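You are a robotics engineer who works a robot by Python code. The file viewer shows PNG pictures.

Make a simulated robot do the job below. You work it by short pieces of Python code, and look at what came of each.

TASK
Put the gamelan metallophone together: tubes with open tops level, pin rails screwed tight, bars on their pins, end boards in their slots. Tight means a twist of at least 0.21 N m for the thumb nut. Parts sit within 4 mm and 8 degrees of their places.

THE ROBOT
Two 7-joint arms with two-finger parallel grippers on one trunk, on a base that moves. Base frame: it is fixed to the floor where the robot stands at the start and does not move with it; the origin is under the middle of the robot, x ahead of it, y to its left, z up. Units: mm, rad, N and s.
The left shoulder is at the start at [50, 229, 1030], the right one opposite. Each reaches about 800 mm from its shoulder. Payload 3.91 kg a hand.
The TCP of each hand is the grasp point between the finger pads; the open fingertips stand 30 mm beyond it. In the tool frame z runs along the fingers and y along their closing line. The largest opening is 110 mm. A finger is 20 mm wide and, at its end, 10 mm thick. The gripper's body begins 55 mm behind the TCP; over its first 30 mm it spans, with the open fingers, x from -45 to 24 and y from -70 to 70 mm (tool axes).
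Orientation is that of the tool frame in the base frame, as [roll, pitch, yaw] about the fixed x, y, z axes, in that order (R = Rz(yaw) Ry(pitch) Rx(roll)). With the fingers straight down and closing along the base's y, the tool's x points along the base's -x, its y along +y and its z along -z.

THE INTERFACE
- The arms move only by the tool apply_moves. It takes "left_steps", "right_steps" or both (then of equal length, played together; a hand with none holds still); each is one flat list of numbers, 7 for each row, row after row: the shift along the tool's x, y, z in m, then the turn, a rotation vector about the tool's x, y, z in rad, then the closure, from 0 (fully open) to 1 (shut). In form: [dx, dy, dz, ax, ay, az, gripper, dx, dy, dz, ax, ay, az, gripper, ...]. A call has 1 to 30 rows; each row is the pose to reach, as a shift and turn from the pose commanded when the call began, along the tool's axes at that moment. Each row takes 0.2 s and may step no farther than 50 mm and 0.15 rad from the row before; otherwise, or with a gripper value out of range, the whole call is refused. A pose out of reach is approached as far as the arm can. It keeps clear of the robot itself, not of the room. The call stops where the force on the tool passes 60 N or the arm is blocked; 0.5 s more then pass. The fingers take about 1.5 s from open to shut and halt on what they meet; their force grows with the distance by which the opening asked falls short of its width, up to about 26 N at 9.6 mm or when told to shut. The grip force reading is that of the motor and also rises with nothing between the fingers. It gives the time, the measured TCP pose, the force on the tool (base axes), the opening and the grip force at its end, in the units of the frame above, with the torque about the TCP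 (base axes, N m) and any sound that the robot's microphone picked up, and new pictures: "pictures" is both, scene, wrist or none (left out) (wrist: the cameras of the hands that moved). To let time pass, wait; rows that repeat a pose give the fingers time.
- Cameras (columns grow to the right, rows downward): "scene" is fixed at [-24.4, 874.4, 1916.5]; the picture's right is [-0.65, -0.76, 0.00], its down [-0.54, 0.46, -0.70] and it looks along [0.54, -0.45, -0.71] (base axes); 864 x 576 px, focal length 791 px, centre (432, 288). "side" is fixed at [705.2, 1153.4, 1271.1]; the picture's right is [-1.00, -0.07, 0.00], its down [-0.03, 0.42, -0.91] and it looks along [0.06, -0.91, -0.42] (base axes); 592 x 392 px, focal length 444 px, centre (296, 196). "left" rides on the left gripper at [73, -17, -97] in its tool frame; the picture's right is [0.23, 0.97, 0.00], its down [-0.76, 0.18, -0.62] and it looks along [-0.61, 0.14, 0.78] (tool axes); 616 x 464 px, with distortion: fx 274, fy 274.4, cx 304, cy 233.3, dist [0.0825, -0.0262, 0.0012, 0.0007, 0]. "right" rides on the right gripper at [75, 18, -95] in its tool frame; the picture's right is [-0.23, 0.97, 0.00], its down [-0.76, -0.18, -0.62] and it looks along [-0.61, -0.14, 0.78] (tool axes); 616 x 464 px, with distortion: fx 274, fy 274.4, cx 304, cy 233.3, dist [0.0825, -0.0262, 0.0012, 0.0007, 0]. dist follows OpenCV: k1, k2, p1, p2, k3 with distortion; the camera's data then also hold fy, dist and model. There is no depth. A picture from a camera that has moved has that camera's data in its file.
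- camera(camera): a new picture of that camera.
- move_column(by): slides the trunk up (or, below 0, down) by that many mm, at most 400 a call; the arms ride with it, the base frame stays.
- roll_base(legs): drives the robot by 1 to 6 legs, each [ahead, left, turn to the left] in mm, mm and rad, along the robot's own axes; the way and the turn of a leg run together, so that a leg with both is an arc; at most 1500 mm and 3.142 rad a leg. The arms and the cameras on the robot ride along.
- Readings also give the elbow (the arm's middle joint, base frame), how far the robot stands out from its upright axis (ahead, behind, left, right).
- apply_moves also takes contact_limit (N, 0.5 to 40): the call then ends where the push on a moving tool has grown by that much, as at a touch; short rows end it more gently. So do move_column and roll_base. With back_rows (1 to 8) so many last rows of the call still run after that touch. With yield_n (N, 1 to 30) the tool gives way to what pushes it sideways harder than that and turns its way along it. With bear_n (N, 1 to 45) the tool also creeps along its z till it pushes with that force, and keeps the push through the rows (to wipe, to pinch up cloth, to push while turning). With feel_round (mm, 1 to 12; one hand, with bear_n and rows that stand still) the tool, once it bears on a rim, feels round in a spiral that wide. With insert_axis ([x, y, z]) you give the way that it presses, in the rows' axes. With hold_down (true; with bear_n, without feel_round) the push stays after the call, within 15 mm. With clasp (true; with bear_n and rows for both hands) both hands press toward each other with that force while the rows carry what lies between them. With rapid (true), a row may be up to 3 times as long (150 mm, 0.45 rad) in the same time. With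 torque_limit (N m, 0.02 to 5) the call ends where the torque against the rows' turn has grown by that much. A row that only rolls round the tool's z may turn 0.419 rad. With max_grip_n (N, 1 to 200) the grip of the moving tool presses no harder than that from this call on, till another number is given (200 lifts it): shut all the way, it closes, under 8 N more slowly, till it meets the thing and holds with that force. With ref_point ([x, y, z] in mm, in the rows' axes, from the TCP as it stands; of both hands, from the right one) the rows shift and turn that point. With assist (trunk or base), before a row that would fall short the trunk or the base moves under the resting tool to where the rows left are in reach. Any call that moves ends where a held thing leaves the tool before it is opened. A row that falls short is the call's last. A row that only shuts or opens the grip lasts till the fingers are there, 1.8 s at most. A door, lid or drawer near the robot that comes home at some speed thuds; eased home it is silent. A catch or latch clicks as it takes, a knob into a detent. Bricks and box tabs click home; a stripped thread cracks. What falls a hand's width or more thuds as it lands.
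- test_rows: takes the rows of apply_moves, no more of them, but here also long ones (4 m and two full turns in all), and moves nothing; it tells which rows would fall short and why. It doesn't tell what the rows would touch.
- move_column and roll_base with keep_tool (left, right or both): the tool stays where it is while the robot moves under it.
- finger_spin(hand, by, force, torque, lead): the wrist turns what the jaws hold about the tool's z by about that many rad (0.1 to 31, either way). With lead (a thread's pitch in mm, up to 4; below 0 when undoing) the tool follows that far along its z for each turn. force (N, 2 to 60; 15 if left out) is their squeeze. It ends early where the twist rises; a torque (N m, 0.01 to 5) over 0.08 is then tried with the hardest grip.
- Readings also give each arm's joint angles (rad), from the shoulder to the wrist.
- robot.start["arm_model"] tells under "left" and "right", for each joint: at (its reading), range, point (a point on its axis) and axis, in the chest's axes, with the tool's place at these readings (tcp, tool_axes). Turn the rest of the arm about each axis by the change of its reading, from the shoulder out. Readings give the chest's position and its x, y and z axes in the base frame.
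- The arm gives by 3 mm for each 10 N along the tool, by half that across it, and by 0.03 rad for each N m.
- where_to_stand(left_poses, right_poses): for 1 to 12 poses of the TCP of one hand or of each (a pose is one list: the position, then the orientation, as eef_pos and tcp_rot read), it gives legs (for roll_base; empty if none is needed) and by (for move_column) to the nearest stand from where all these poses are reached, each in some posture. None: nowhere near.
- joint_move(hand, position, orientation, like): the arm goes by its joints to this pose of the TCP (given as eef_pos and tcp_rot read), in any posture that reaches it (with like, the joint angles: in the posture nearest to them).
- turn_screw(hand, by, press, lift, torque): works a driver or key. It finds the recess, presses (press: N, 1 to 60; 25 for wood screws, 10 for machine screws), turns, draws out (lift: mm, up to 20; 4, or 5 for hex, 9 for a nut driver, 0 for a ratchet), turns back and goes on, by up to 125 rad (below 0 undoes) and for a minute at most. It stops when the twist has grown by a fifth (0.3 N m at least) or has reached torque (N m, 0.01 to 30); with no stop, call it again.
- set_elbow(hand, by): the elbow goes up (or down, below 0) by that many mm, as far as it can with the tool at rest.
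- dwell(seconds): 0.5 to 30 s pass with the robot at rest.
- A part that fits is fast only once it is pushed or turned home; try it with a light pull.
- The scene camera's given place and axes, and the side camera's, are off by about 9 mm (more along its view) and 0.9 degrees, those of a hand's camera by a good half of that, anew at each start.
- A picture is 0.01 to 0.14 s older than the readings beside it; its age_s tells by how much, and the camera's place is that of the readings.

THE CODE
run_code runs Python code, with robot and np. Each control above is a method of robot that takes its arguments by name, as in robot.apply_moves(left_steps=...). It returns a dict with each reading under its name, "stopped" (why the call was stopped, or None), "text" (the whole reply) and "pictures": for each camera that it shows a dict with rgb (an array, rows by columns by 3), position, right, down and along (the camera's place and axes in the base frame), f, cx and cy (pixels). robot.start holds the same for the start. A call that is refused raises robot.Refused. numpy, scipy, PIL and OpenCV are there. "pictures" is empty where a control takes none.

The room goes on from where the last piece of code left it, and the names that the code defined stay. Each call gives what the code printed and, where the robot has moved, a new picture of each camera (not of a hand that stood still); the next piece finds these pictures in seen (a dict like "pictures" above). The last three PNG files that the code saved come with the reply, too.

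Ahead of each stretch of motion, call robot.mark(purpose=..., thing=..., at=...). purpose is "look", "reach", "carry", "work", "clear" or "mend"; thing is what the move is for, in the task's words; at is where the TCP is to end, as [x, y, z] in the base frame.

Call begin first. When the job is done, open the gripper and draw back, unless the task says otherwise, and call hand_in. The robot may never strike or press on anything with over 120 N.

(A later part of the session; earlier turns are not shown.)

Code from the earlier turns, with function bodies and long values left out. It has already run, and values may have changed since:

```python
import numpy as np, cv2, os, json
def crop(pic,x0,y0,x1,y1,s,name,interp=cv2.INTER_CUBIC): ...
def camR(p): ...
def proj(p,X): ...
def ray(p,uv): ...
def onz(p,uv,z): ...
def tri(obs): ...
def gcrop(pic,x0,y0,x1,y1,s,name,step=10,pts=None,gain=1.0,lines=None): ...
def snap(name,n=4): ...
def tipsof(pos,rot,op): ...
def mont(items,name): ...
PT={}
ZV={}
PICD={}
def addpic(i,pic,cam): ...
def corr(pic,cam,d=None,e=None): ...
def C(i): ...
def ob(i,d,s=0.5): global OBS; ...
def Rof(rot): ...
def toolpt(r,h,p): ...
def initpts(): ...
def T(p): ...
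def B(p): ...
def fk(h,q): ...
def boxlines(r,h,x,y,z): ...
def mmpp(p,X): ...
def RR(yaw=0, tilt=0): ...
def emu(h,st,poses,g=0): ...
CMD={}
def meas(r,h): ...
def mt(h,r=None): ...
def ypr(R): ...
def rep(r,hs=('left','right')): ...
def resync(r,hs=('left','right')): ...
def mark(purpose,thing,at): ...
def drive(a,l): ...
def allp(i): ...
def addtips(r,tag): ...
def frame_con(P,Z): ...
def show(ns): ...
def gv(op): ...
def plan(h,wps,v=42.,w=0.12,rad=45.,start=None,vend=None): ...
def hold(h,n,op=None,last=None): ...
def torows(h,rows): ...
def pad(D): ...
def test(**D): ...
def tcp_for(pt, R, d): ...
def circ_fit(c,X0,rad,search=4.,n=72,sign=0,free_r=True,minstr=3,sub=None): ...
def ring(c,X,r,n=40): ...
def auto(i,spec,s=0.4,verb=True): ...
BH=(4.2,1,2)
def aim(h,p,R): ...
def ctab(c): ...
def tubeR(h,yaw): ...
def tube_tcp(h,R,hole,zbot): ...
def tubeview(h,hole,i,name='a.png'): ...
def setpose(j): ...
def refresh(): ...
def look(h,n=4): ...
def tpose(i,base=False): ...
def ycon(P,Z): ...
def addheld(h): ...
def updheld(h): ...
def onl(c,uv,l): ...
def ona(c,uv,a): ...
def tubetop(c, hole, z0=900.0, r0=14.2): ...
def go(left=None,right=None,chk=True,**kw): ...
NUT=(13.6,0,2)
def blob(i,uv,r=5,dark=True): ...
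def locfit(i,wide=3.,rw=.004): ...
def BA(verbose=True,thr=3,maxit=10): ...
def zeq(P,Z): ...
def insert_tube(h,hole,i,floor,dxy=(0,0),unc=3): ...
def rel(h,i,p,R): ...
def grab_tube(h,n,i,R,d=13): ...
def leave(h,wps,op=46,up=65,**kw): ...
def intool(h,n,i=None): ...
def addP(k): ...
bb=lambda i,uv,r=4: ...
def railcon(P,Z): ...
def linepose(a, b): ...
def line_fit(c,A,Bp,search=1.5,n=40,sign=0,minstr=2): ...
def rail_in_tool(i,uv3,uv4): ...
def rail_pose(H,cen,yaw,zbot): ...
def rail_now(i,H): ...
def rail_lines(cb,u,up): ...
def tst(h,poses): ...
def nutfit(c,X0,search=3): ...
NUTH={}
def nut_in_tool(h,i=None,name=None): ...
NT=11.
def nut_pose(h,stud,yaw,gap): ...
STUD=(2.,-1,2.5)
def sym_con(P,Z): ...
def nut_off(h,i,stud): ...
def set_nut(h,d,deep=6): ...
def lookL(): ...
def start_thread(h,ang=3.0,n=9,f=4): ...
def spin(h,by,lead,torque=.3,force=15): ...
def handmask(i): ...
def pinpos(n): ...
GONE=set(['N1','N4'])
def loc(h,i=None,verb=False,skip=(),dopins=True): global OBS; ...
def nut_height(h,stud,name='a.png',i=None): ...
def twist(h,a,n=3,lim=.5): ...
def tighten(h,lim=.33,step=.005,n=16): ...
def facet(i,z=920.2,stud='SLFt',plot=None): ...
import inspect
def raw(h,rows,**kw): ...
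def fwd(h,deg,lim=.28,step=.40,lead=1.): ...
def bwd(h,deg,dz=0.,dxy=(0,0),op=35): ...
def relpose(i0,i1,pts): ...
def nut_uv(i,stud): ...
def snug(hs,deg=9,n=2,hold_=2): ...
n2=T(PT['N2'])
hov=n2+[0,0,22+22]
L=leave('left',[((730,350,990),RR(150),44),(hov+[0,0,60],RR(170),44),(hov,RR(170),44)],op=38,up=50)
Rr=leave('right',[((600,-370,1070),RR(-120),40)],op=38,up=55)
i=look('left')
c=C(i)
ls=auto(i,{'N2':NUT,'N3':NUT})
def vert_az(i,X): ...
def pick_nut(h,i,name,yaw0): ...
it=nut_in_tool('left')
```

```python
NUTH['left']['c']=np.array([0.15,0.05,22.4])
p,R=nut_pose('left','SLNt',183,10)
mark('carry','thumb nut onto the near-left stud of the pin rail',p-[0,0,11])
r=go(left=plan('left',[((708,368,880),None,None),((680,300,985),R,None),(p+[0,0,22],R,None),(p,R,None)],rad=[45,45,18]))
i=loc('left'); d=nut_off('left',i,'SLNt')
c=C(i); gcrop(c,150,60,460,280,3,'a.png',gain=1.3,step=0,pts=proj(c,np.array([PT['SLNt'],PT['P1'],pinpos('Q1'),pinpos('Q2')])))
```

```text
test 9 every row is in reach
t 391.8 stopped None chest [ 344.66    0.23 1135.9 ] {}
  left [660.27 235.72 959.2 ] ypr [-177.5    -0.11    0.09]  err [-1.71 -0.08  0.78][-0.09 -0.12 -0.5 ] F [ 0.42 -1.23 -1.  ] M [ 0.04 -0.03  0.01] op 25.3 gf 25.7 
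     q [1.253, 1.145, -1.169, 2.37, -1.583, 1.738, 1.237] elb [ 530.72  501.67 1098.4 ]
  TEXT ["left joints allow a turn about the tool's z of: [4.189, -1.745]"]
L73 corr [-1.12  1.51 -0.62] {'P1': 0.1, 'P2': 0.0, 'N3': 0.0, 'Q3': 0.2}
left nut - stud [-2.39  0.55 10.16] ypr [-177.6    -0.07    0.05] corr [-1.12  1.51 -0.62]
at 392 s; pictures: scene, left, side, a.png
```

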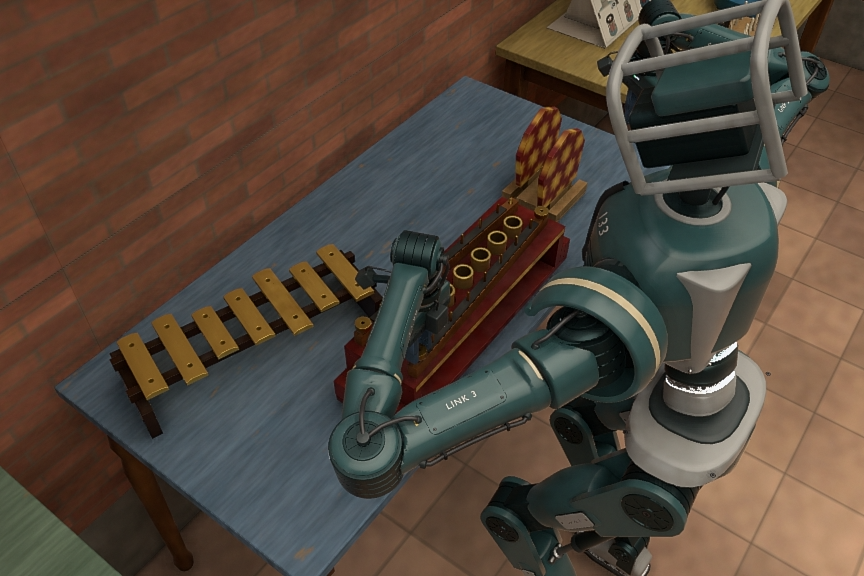

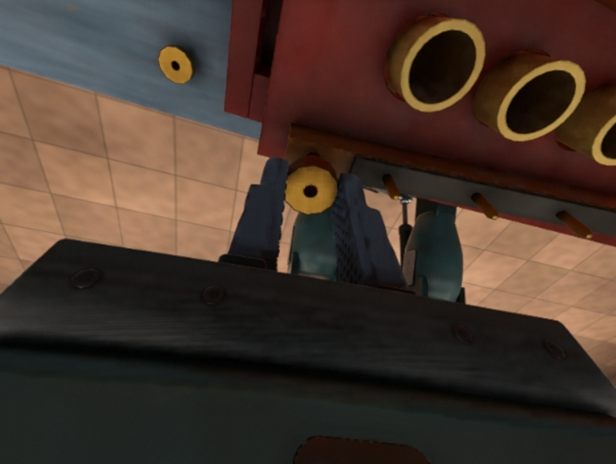

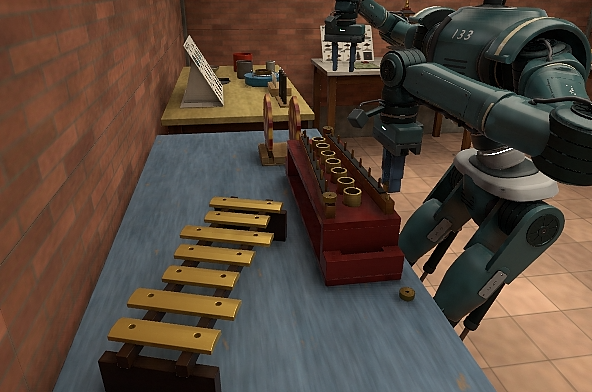

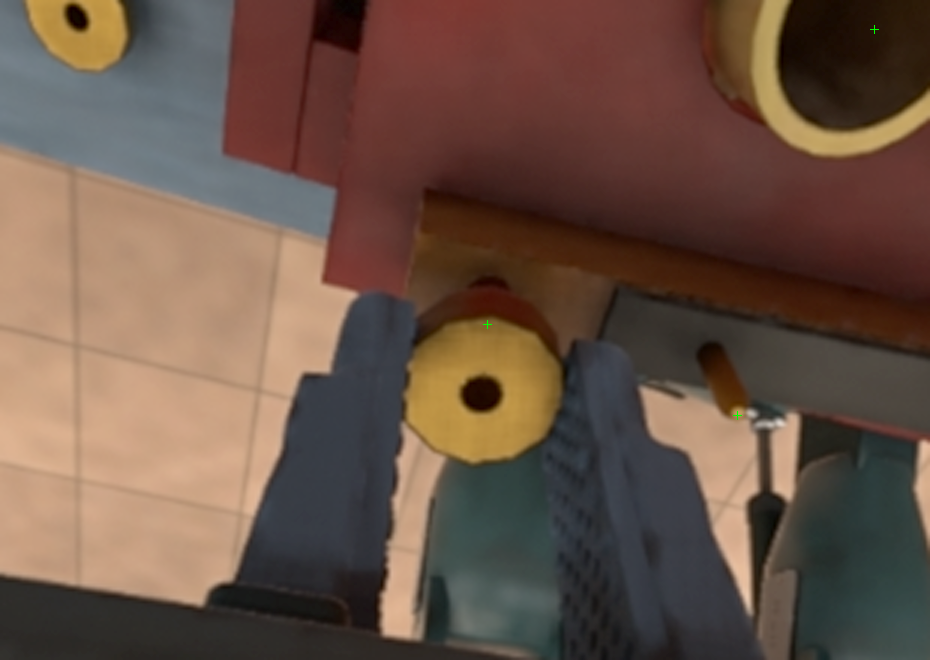

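```python
pc,Rc=CMD['left']; q=pc-[d[0]*.85,d[1],d[2]-6.5]
r=go(left=[(pc+(q-pc)*[.8,.8,.5],Rc,1.),(q,Rc,1.)])
i=loc('left'); d=nut_off('left',i,'SLNt')
if np.hypot(d[0],d[1])<1.2:
    pc,Rc=CMD['left']; pc=pc-[d[0]*.7,d[1]*.7,0]
    r=go(left=[(pc+[0,0,-z],Rc,1.) for z in np.arange(1.5,d[2]+5.1,1.5)],contact_limit=4)
    i=loc('left'); d=nut_off('left',i,'SLNt')
```

```text
test 2 every row is in reach
t 392.4 stopped None chest [ 344.66    0.23 1135.9 ] {}
  left [663.04 235.68 954.7 ] ypr [-177.39   -0.11    0.09]  err [-0.98  0.43 -0.07][-0.09 -0.12 -0.39] F [-0.7   0.07 -0.4 ] M [ 0.03 -0.01 -0.01] op 25.3 gf 25.9 
     q [1.244, 1.141, -1.178, 2.363, -1.599, 1.731, 1.234] elb [ 532.49  503.92 1094.7 ]
  TEXT ["left joints allow a turn about the tool's z of: [4.189, -1.745]"]
L74 corr [-1.2   0.38  0.2 ] {'P1': 0.1, 'P2': 0.1, 'N3': 0.2}
left nut - stud [ 0.25 -0.18  6.48] ypr [-177.57   -0.09    0.05] corr [-1.2   0.38  0.2 ]
test 7 every row is in reach
t 394.1 stopped stopped in row 6 (left hand): the force on the tool changed by as much as was asked; the commanded pose now lies on the row's line, as far along as the tool got chest [ 344.66    0.23 1135.9 ] {}
  left [661.49 235.64 946.5 ] ypr [-177.5    -0.     -0.02]  err [-2.36  0.27  0.  ][ 0.02  0.   -0.5 ] F [ 0.1  -0.02 -0.3 ] M [0.06 0.02 0.  ] op 25.3 gf 26.5 
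     q [1.227, 1.143, -1.189, 2.365, -1.623, 1.719, 1.23] elb [ 533.03  503.58 1090.  ]
  TEXT ["left joints allow a turn about the tool's z of: [4.189, -1.745]"]
L75 corr [-0.86  0.67  0.11] {'P1': 0.0, 'P2': 0.1, 'N3': 0.1}
left nut - stud [ 0.05 -0.17 -1.24] ypr [-177.6    -0.04   -0.06] corr [-0.86  0.67  0.11]
at 394 s; pictures: scene, left, side
```

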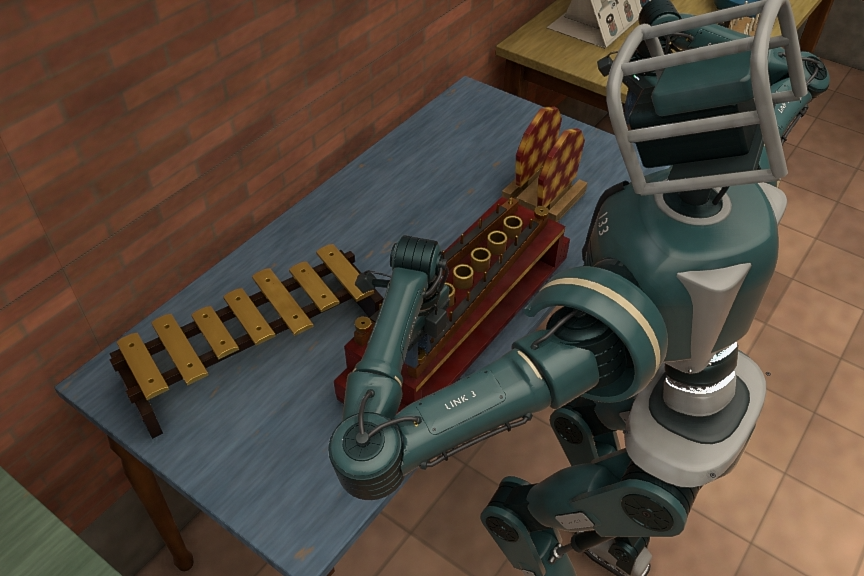

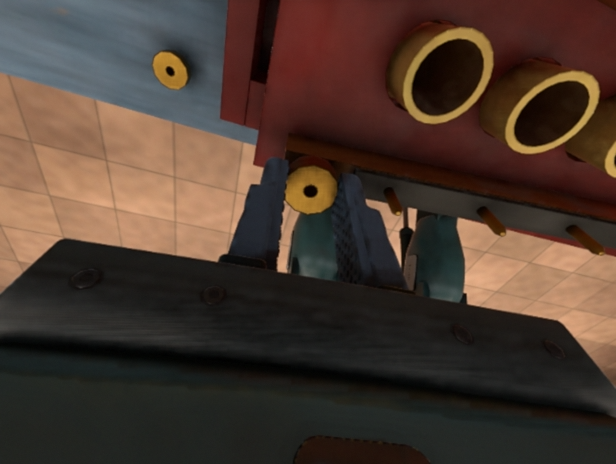

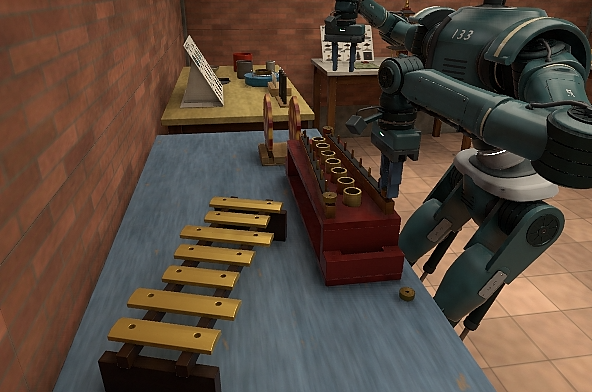

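```python
mark('work','screw the thumb nut on the near-left stud tight',mt('left')[0]-[0,0,4.4])
a=np.radians(210); n=10
r=raw('left',[[0,0,0,0,0,a*k/n,1.] for k in range(1,n+1)],bear_n=4)
i=loc('left'); nut_uv(i,'SLNt'); print(tpose(i)[0]-T(PT['SLNt']), 'tips',tpose(i)[0][2]-30)
```

```text
t 396.7 p [662.14 236.2  947.1 ] yaw -27.7 F [-0.05 -0.19  2.9 ] M [0.04 0.03 0.04] op 25.3 q7 -2.442 | stop: None []
L76 corr [-2.06 -0.22 -0.91] {'N3': 0.1}
L76 top by rim, by hole [920.61, 920.48] r 13.86 3.12
[-1.82  0.33 31.04] tips 916.0662268815788
at 397 s; pictures: scene, left, side
```

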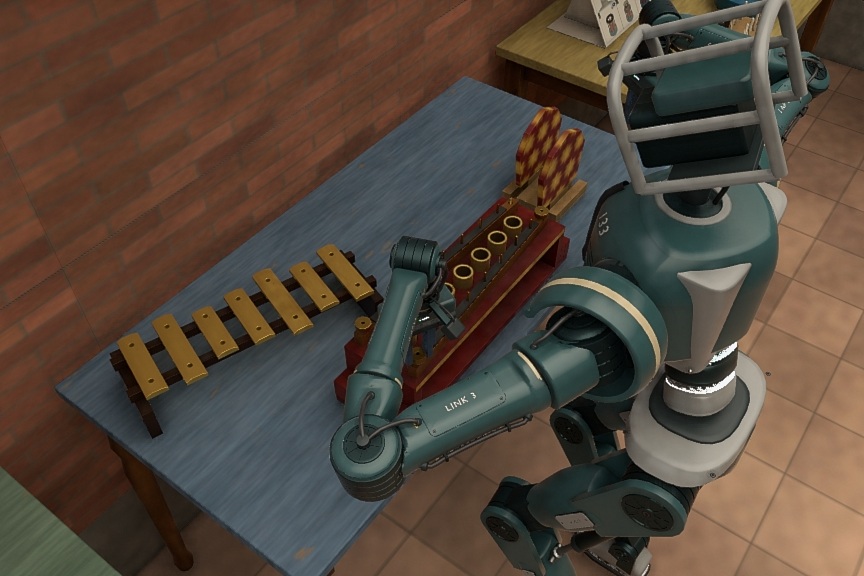

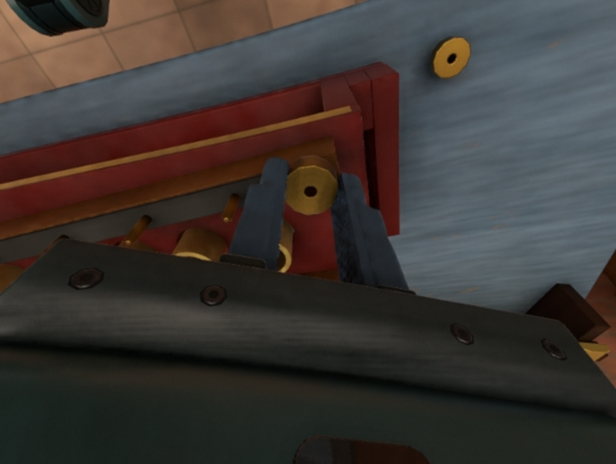

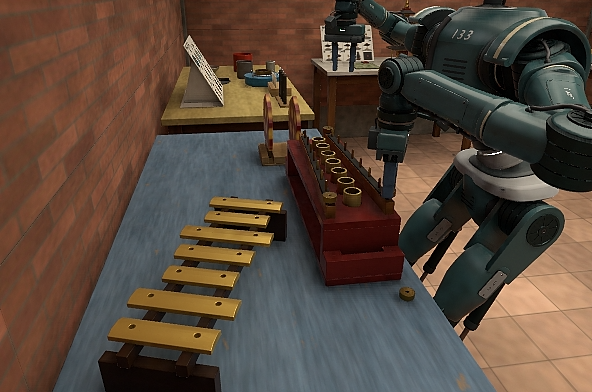

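```python
iref=i; PICD[iref]=np.zeros(6); nut_uv(iref,'SLNt')
PTS_L=[(451,58,774.7),(349,107,870),(333,141,895),(235,197,909),(146,218,909),(398,72,818.6),(399,233,818.6),(380,63,770),(361,114,879),(320,80,770),(226,219,930),(126,244,930)]
for k in range(4):
    r=bwd('left',300,dz=4.2 if k==0 else -0.8)
    r=fwd('left',300)
    if r['stopped']: break
    i=look('left'); relpose(iref,i,PTS_L); nut_uv(i,'SLNt'); print('tips',tpose(i)[0][2]-30)
```

```text
L76 top by rim, by hole [924.91, 924.77] r 13.98 3.15
t 400.6 p [661.6  236.13 941.2 ] yaw -87.6 F [-1.33  0.01 -0.6 ] M [0.   0.02 0.04] op 26.9 q7 2.793 | stop: None []
t 403.9 p [662.04 236.23 940.7 ] yaw -27.6 F [-0.28 -1.17 -0.8 ] M [0.   0.02 0.04] op 26.7 q7 -2.438 | stop: None []
L77 corr [-0.24  0.63 -0.47] res [ 0.2  0.2  0.8  1.   0.4  0.3  0.6  0.5  5.3  0.8  0.7 12.4]
L77 top by rim, by hole [923.89, 923.78] r 13.88 3.12
tips 910.620822194244
t 407.8 p [661.68 236.   941.  ] yaw -87.5 F [-0.96 -1.   -0.2 ] M [-0.02  0.01  0.  ] op 26.8 q7 2.796 | stop: None []
t 411.3 p [662.02 236.13 940.2 ] yaw -27.6 F [-0.12  0.34 -0.5 ] M [-0.01 -0.02  0.02] op 26.7 q7 -2.438 | stop: None []
L78 corr [0.62 0.55 0.82] res [0.1 0.3 0.6 0.6 0.1 0.1 0.2 0.4 4.1 0.7 0.4 1.1]
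L78 top by rim, by hole [923.31, 923.13] r 13.78 3.09
tips 910.3347374357941
t 415.2 p [661.8  236.08 941.2 ] yaw -87.3 F [-1.6   0.18 -0.1 ] M [-0.02  0.    0.05] op 25.5 q7 2.8 | stop: None []
t 418.5 p [662.04 236.23 940.4 ] yaw -27.6 F [ 0.14  0.17 -0.1 ] M [-0.02 -0.01  0.04] op 25.3 q7 -2.438 | stop: None []
L79 corr [ 0.22  0.1  -0.05] res [0.2 0.1 0.4 0.9 0.2 0.5 0.2 0.3 3.2 0.  0.1 2.2]
L79 top by rim, by hole [922.34, 922.15] r 13.71 3.07
tips 910.607754108784
t 422.4 p [661.75 235.88 941.1 ] yaw -87.4 F [ 0.3  -0.89  0.  ] M [-0.   -0.01  0.01] op 26.8 q7 2.798 | stop: None []
t 425.7 p [662.21 236.08 940.3 ] yaw -27.6 F [-0.14 -0.58 -0.6 ] M [ 0.01 -0.05 -0.03] op 26.6 q7 -2.436 | stop: None []
L80 corr [-0.14  0.26  0.13] res [ 0.1  0.1  0.9  0.6  0.6  0.2  0.3  0.6  5.5  1.   0.5 10.6]
L80 top by rim, by hole [921.45, 921.33] r 13.57 3.06
tips 910.3572787909815
at 426 s; pictures: scene, left, side
```

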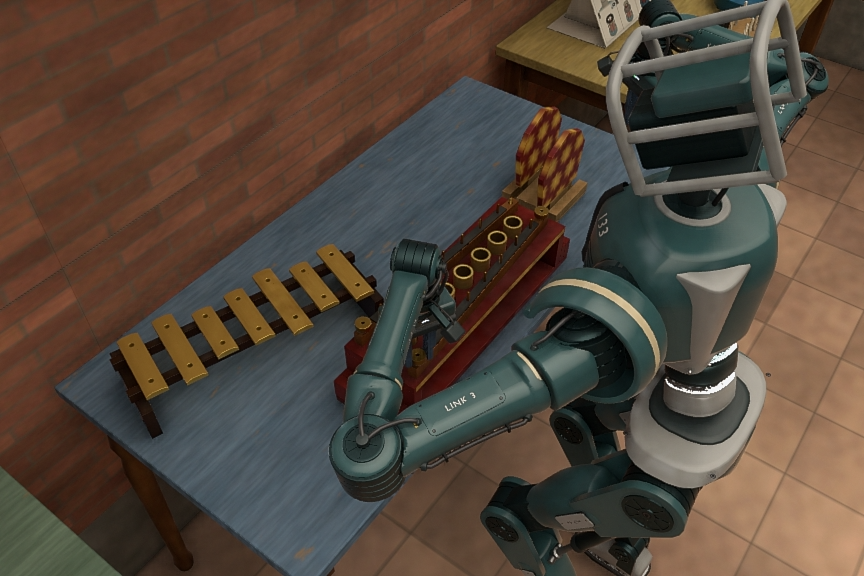

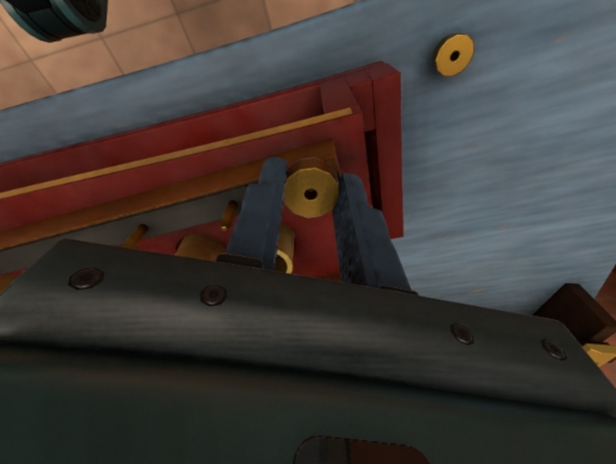

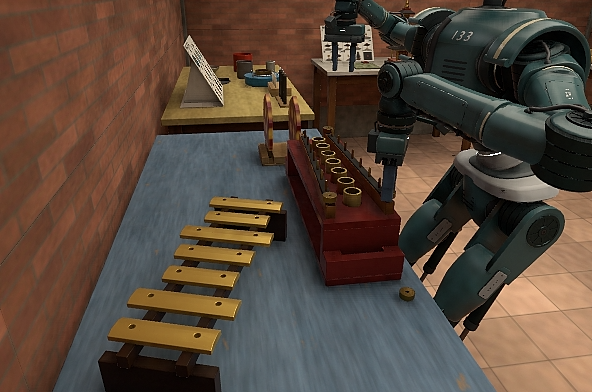

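```python
r=bwd('left',300,dz=-0.8)
r=fwd('left',290,lim=.28,step=.175)
i=look('left'); facet(i,920.8,'SLNt')
if r['stopped']:
    r=snug(['left']); i=loc('left'); facet(i,920.8,'SLNt'); nut_uv(i,'SLNt')
```

```text
t 429.6 p [661.89 236.47 942.3 ] yaw -87.6 F [-0.95  0.33  0.  ] M [0.02 0.04 0.05] op 26.7 q7 2.794 | stop: None []
t 431.8 p [661.76 235.47 941.3 ] yaw -159.2 F [0.53 0.08 0.4 ] M [ 0.03 -0.02 -0.29] op 25.0 q7 1.541 | stop: stopped in row 9 (left hand): the torque grew by the amount asked; the commanded pose is now the measured one []
L81 vertex azimuth [(13.0, 0.17), (14.2, 0.12)] yaw -159.2 op 25.0
left t 432.6 yaw -166.9 M [-0.09 -0.02  0.38] F [ 0.93 -0.43 -1.4 ] op 25.1
[]
L82 corr [-0.23  0.41 -0.54] {'P1': 0.1, 'P2': 0.1, 'N3': 0.1}
L82 vertex azimuth [(8.1, 0.19), (3.6, 0.13)] yaw -167.0 op 25.1
L82 top by rim, by hole [920.91, 920.76] r 12.93 3.48
at 433 s; pictures: scene, left, side
```

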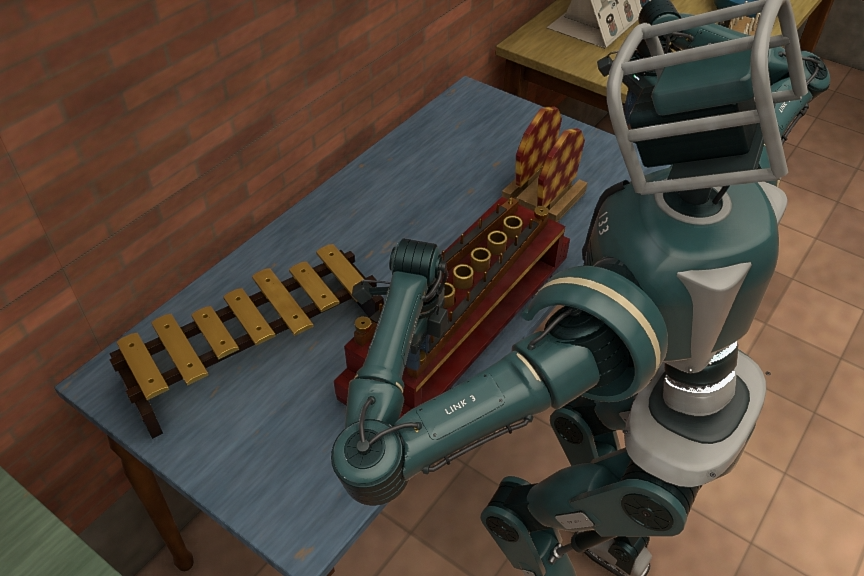

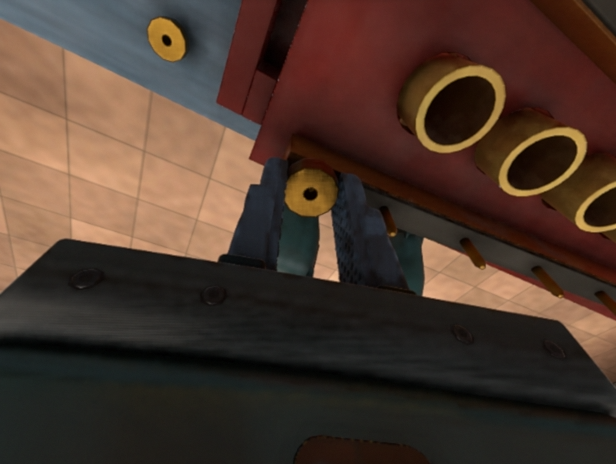

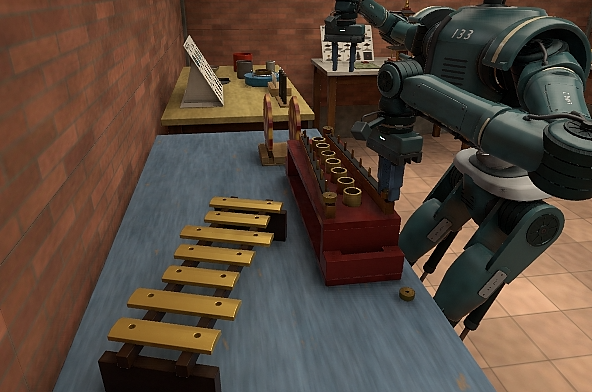

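```python
n3=T(PT['N3']); hov=n3+[0,0,44]
mark('reach','thumb nut for the far-right stud',hov)
L=leave('left',[((656,345,985),RR(240),44),(hov+[0,0,70],RR(262),44),(hov,RR(262),44)],op=38,up=45)
r=go(left=L)
i=look('left'); c=C(i)
ls=auto(i,{'N3':NUT}); gcrop(c,150,60,460,280,3,'a.png',gain=1.3,step=0,lines=ls); print(vert_az(i,PT['N3']))
```

```text
test 18 every row is in reach
t 436.9 stopped None chest [ 345.63    0.   1136.6 ] {}
  left [656.6  355.48 818.5 ] ypr [-98.83  -0.11  -0.03]  err [ 1.15  0.99 -0.27][ 0.12  0.02 -0.83] F [0.75 0.54 0.2 ] M [0. 0. 0.] op 43.6 gf 0.0 
     q [0.768, 1.454, -1.203, 2.171, -1.895, 1.272, 2.164] elb [ 437.94  535.02 1103.9 ]
  TEXT ["left joints allow a turn about the tool's z of: [5.061, -0.698]"]
  L83 N3 [ 1.02 -0.54] r 13.24 n 72
(np.float64(27.559353694426797), np.float64(0.18204538922662727), array([656.47, 353.94, 774.77]))
at 437 s; pictures: scene, left, side, a.png
```

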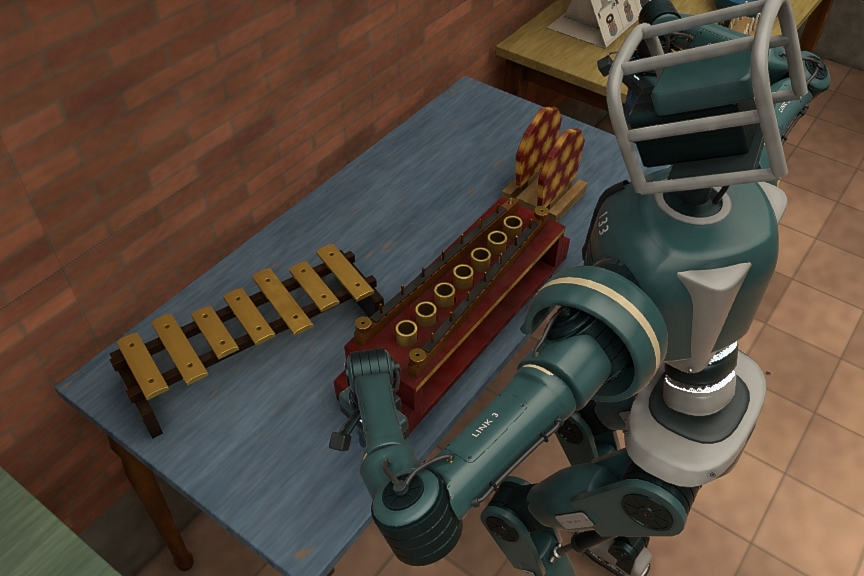

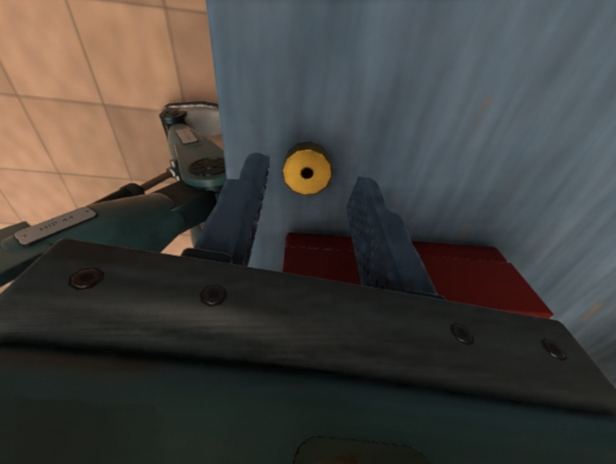

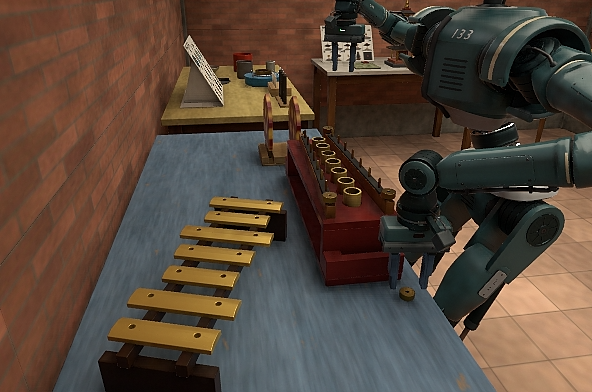

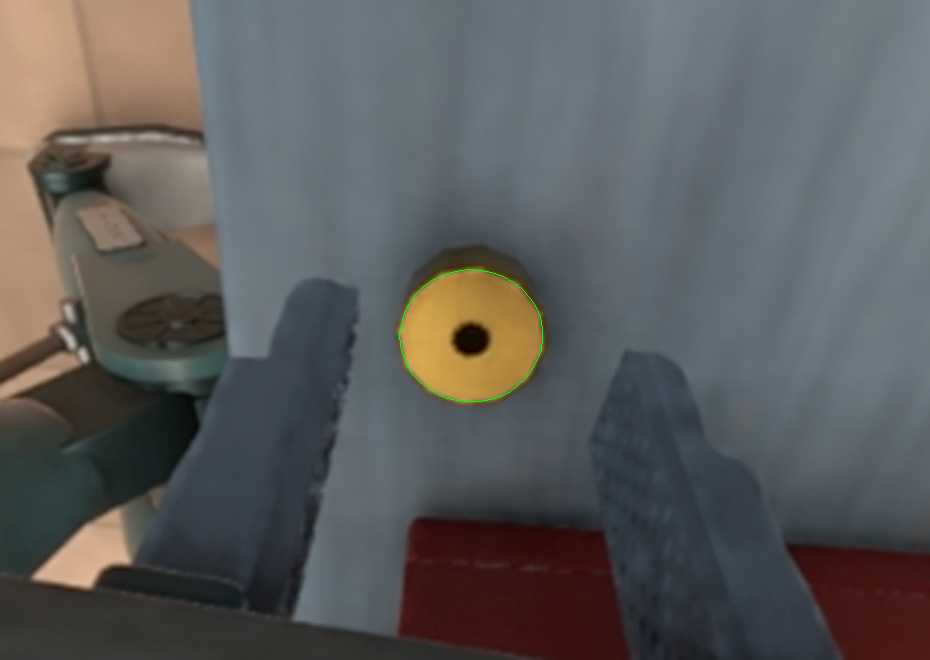

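```python
yaw=pick_nut('left',i,'N3',260)
i=look('left'); it=nut_in_tool('left',i); mont([it],'a.png')
p_,R_=tpose(i); zt=p_[2]-ZV['nut']; c=C(i); f=circ_fit(c,B(p_+R_@np.array([0,0,zt])),13.3,sign=0,search=2,sub=lambda u:abs(u@R_[:,1])<.93)
NUTH['left']['c']=R_.T@(T(f['X'])-p_); print(NUTH['left']['c'])
for yw in (230,250,265):
    p,R=nut_pose('left','SRFt',yw,10); print(yw); test(left=plan('left',[((656,352,880),None,None),((670,280,1000),None,None),(p+[0,30,45],R,None),(p,R,None)]))
```

```text
vertex 27.559353694426797 0.18204538922662727 yaw 252.55935369442682 [656.47 353.94 774.77]
test 5 every row is in reach
t 438.6 stopped None chest [ 345.63    0.   1136.6 ] {}
  left [655.41 353.51 796.6 ] ypr [-107.31   -0.11   -0.09]  err [ 1.62 -0.    0.27][ 0.24  0.11 -0.65] F [ 0.   0.  -0.6] M [-0.02 -0.01 -0.01] op 25.4 gf 25.6 
     q [0.731, 1.424, -1.232, 2.143, -1.948, 1.229, 2.03] elb [ 438.75  534.11 1092.7 ]
  TEXT ["left joints allow a turn about the tool's z of: [5.061, -0.873]"]
left r 13.23 53 3.55 outer [-1.84  0.55 25.73] hole [-1.86  0.57 25.73] unscaled [ 0.27 -0.02 22.  ] tcp z-nut 21.951755796804605
[ 0.32 -0.   21.95]
230
test 19 every row is in reach
250
test 19 every row is in reach
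265
test 19 every row is in reach
at 439 s; pictures: scene, left, side, a.png
```

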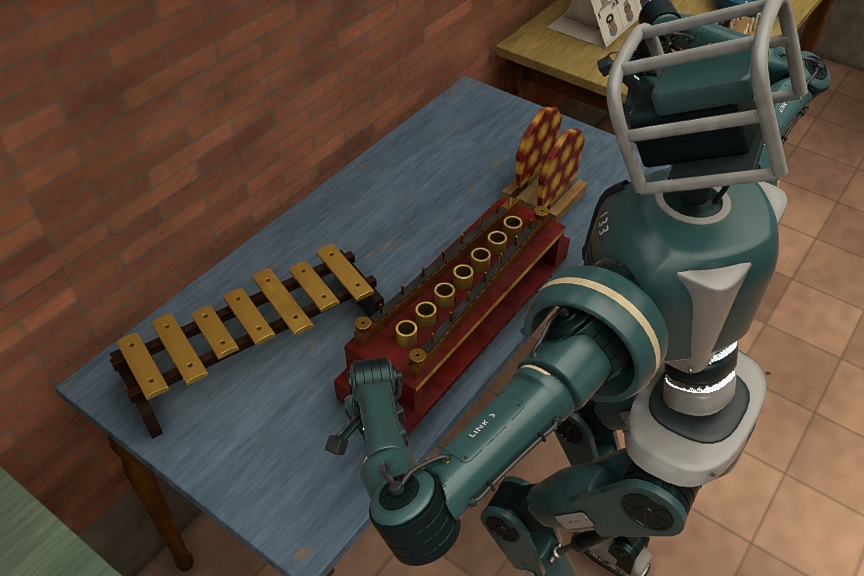

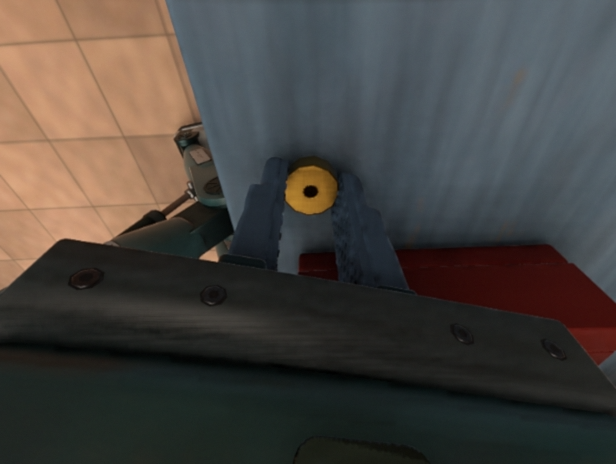

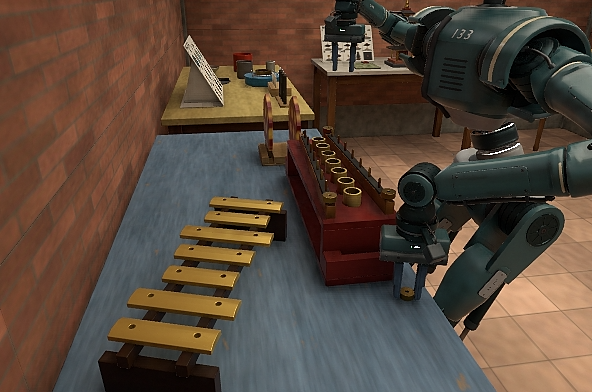

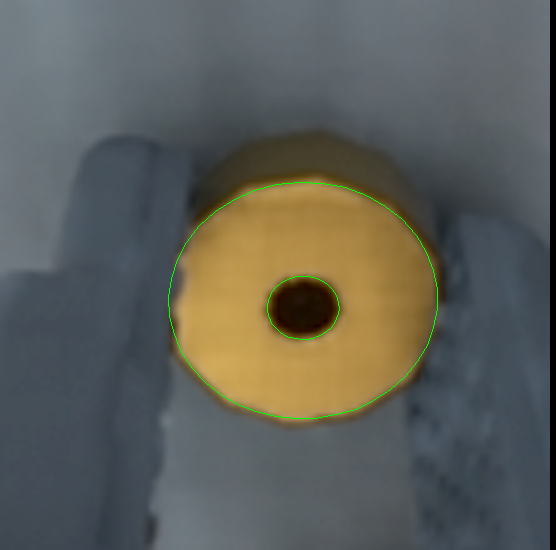

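```python
p,R=nut_pose('left','SRFt',250,10)
mark('carry','thumb nut onto the far-right stud of the pin rail',p-[0,0,11])
r=go(left=plan('left',[((656,352,890),None,None),((668,300,1000),None,None),(p+[0,12,42],R,None),(p,R,None)],rad=[45,45,30]))
i=loc('left'); d=nut_off('left',i,'SRFt')
c=C(i); gcrop(c,150,60,460,280,3,'a.png',gain=1.3,step=0,pts=proj(c,np.array([PT['SRFt'],PT['P7'],pinpos('Q7'),pinpos('F7')])))
```

```text
test 19 every row is in reach
t 442.8 stopped None chest [ 344.83   -0.32 1137.8 ] {}
  left [ 747.59 -190.49  957.9 ] ypr [-110.81    0.11   -0.09]  err [-4.61 -2.   -0.01][-0.08  0.13 -0.81] F [ 0.22 -0.36 -1.3 ] M [0.01 0.05 0.02] op 25.4 gf 26.1 
     q [1.553, -0.358, -1.51, 1.052, -1.616, 1.62, 2.611] elb [ 675.04  102.2  1131.7 ]
  TEXT ["left joints allow a turn about the tool's z of: [5.585, -0.349]"]
L85 corr [-1.74  1.44  0.09] {'P7': 0.2, 'F7': 0.2, 'Q7': 0.4}
left nut - stud [-5.95 -0.69  9.45] ypr [-110.84    0.11   -0.13] corr [-1.74  1.44  0.09]
at 443 s; pictures: scene, left, side, a.png
```

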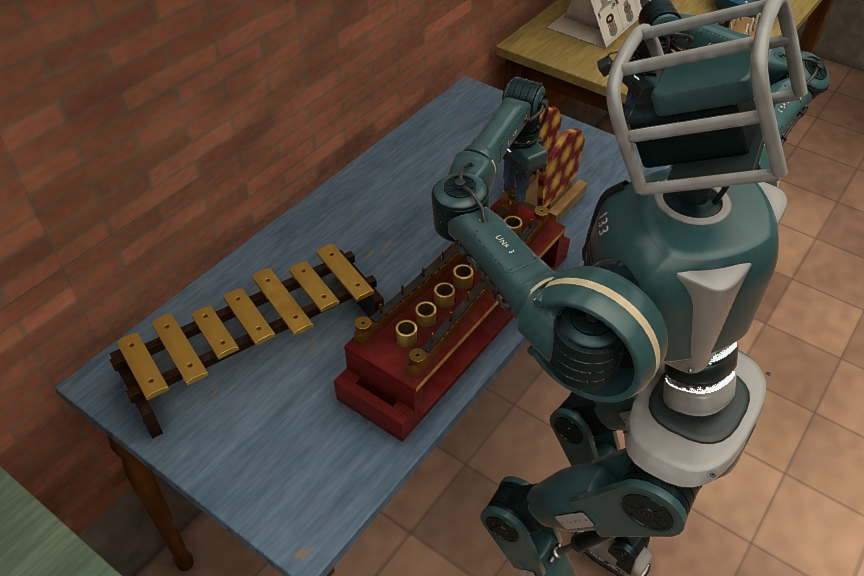

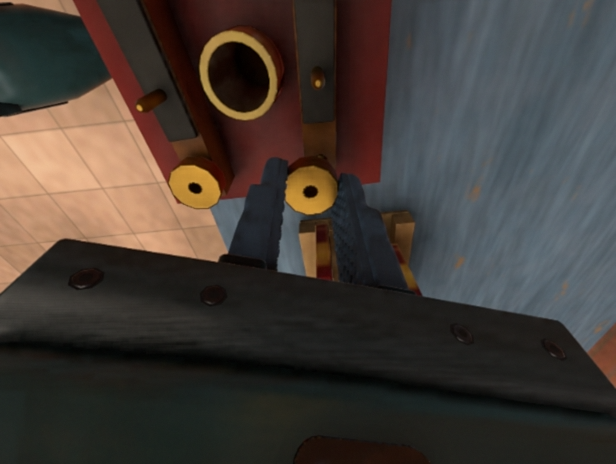

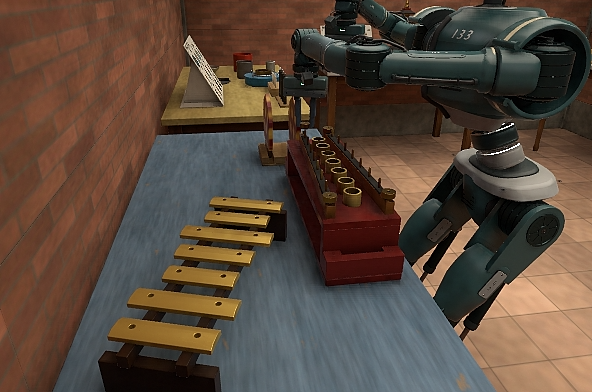

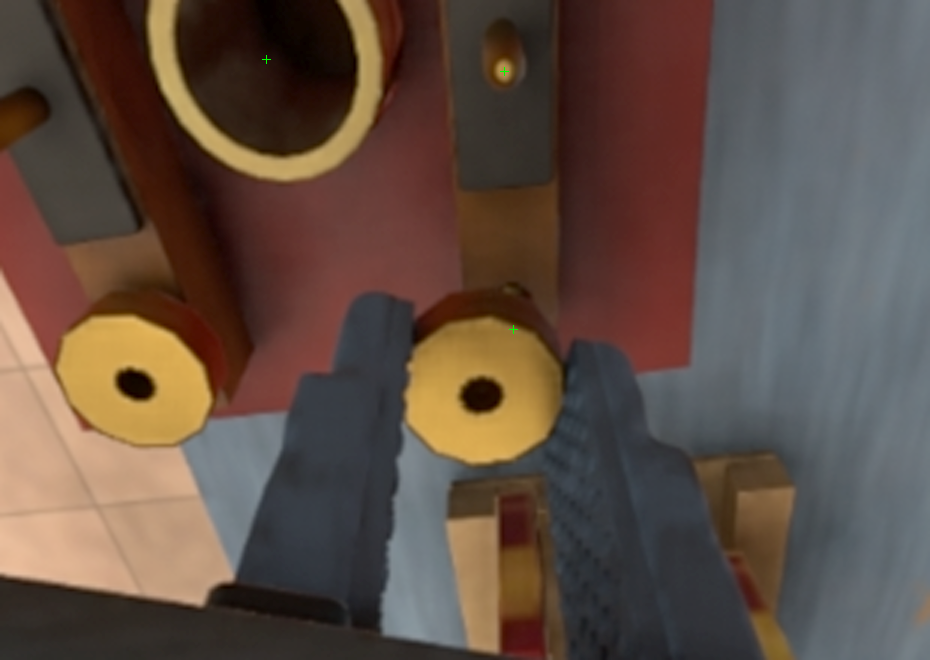

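```python
pc,Rc=CMD['left']; q=pc-[d[0]*.7,d[1]*.7,d[2]-7]
r=go(left=[(pc+(q-pc)*[.8,.8,.5],Rc,1.),(q,Rc,1.),(q,Rc,1.)])
i=loc('left'); d=nut_off('left',i,'SRFt')
```

```text
test 3 every row is in reach
t 443.5 stopped None chest [ 344.93   -0.35 1137.7 ] {}
  left [ 751.8  -189.23  955.2 ] ypr [-110.81    0.11   -0.09]  err [-4.56 -1.23 -0.26][-0.08  0.13 -0.81] F [ 0.63  0.05 -0.5 ] M [ 0.02 -0.03  0.02] op 25.4 gf 25.5 
     q [1.55, -0.36, -1.513, 1.035, -1.618, 1.616, 2.595] elb [ 678.58  100.63 1131.7 ]
  TEXT ["left joints allow a turn about the tool's z of: [5.585, -0.349]"]
L86 corr [-1.77  0.34  0.14] {'P7': 0.2, 'F7': 0.3, 'Q7': 0.4}
left nut - stud [-1.83 -0.28  7.27] ypr [-110.84    0.12   -0.15] corr [-1.77  0.34  0.14]
at 444 s; pictures: scene, left, side
```

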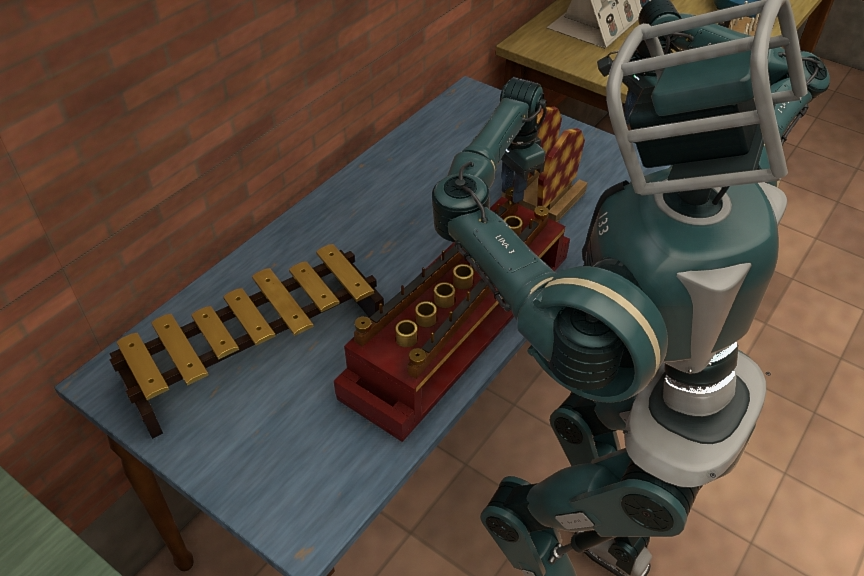

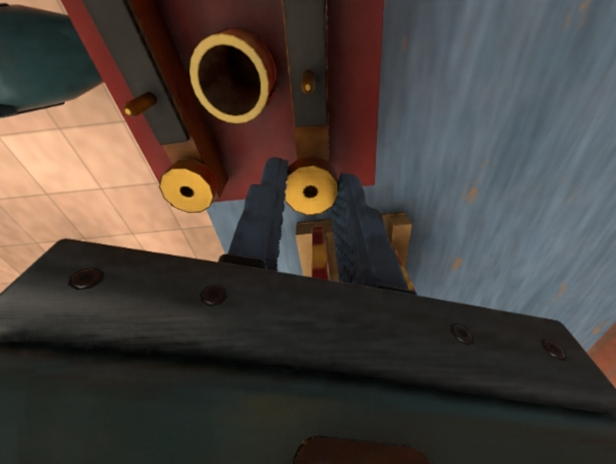

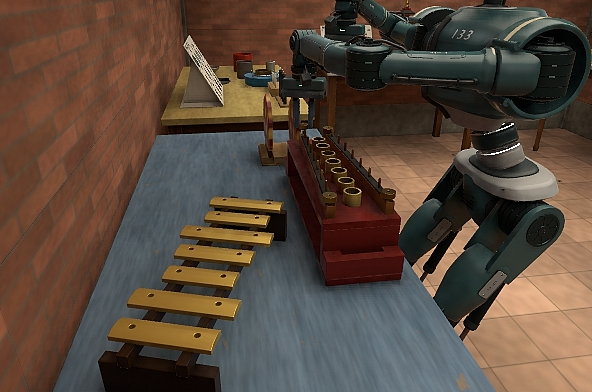

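```python
pc,Rc=CMD['left']; pc=pc-[d[0],d[1],0]
r=go(left=[(pc+[0,0,-z],Rc,1.) for z in np.r_[.3,np.arange(1.5,d[2]+5.1,1.5)]],contact_limit=4)
i=loc('left'); d=nut_off('left',i,'SRFt')
```

```text
test 9 every row is in reach
t 445.7 stopped stopped in row 9 (left hand): the force on the tool changed by as much as was asked; the commanded pose now lies on the row's line, as far along as the tool got chest [ 344.83   -0.32 1137.7 ] {}
  left [ 751.99 -189.28  945.4 ] ypr [-110.81    0.23   -0.09]  err [-6.2  -1.56  0.  ][-0.18  0.17 -0.81] F [-0.46  0.21 -0.1 ] M [-0.05  0.    0.  ] op 25.4 gf 26.2 
     q [1.536, -0.358, -1.525, 1.031, -1.627, 1.6, 2.592] elb [ 677.87  103.27 1127.2 ]
  TEXT ["left joints allow a turn about the tool's z of: [5.585, -0.349]"]
L87 corr [-0.73  1.31  0.21] {'P7': 0.1, 'F7': 0.1}
left nut - stud [-0.09 -0.17 -1.74] ypr [-110.8     0.22   -0.08] corr [-0.73  1.31  0.21]
at 446 s; pictures: scene, left, side
```

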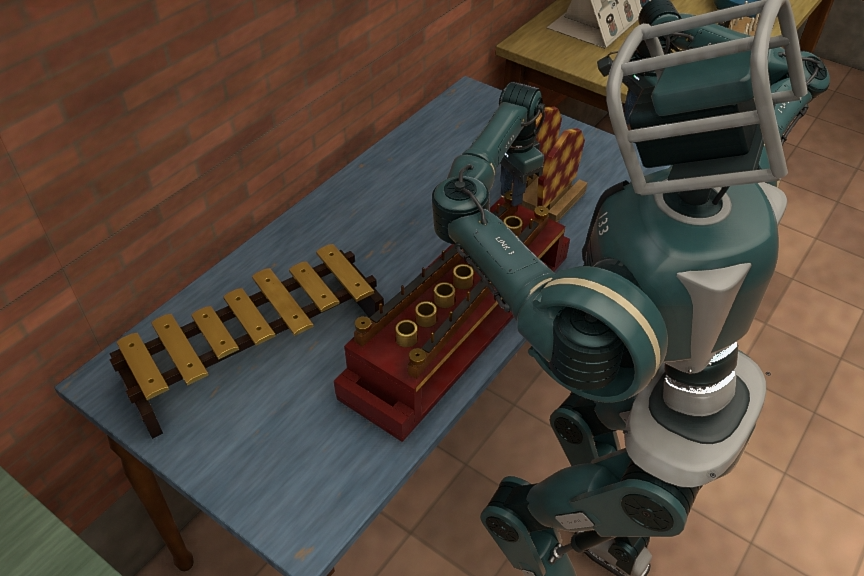

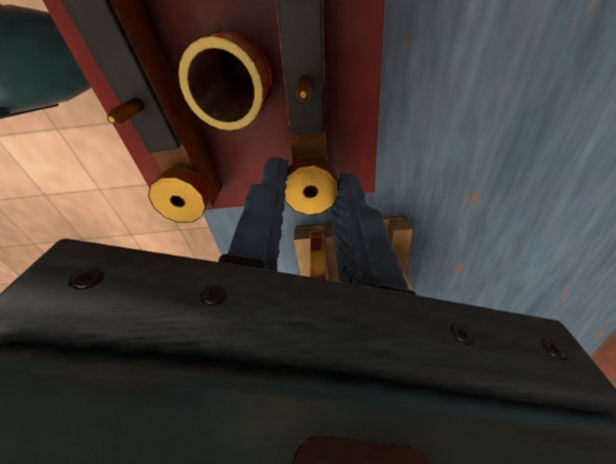

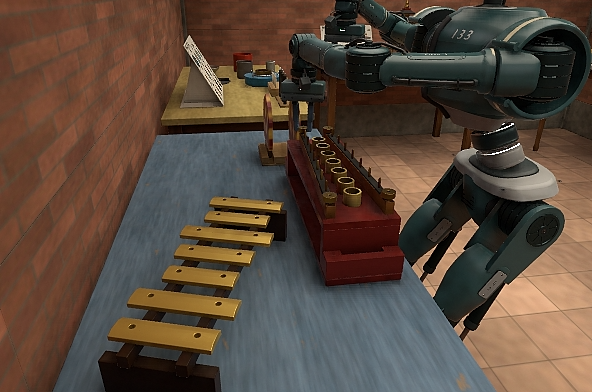

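```python
mark('work','screw the thumb nut on the far-right stud tight',mt('left')[0]-[0,0,4.4])
a=np.radians(300); n=14
r=raw('left',[[0,0,0,0,0,a*k/n,1.] for k in range(1,n+1)],bear_n=4)
iref=loc('left'); nut_uv(iref,'SRFt'); print(tpose(iref)[0]-T(PT['SRFt']), 'tips',tpose(iref)[0][2]-30)
gcrop(C(iref),60,0,560,290,2,'a.png',step=20,gain=1.4)
```

```text
t 449.1 p [ 753.14 -189.66  944.4 ] yaw -50.8 F [ 3.6  -1.28  2.4 ] M [0.07 0.04 0.04] op 25.4 q7 -2.641 | stop: None []
L88 corr [-1.25  0.45 -0.28] {'P7': 0.0}
L88 top by rim, by hole [923.48, 923.42] r 13.87 3.13
[-0.08 -0.67 29.85] tips 914.8094410130851
at 449 s; pictures: scene, left, side, a.png
```

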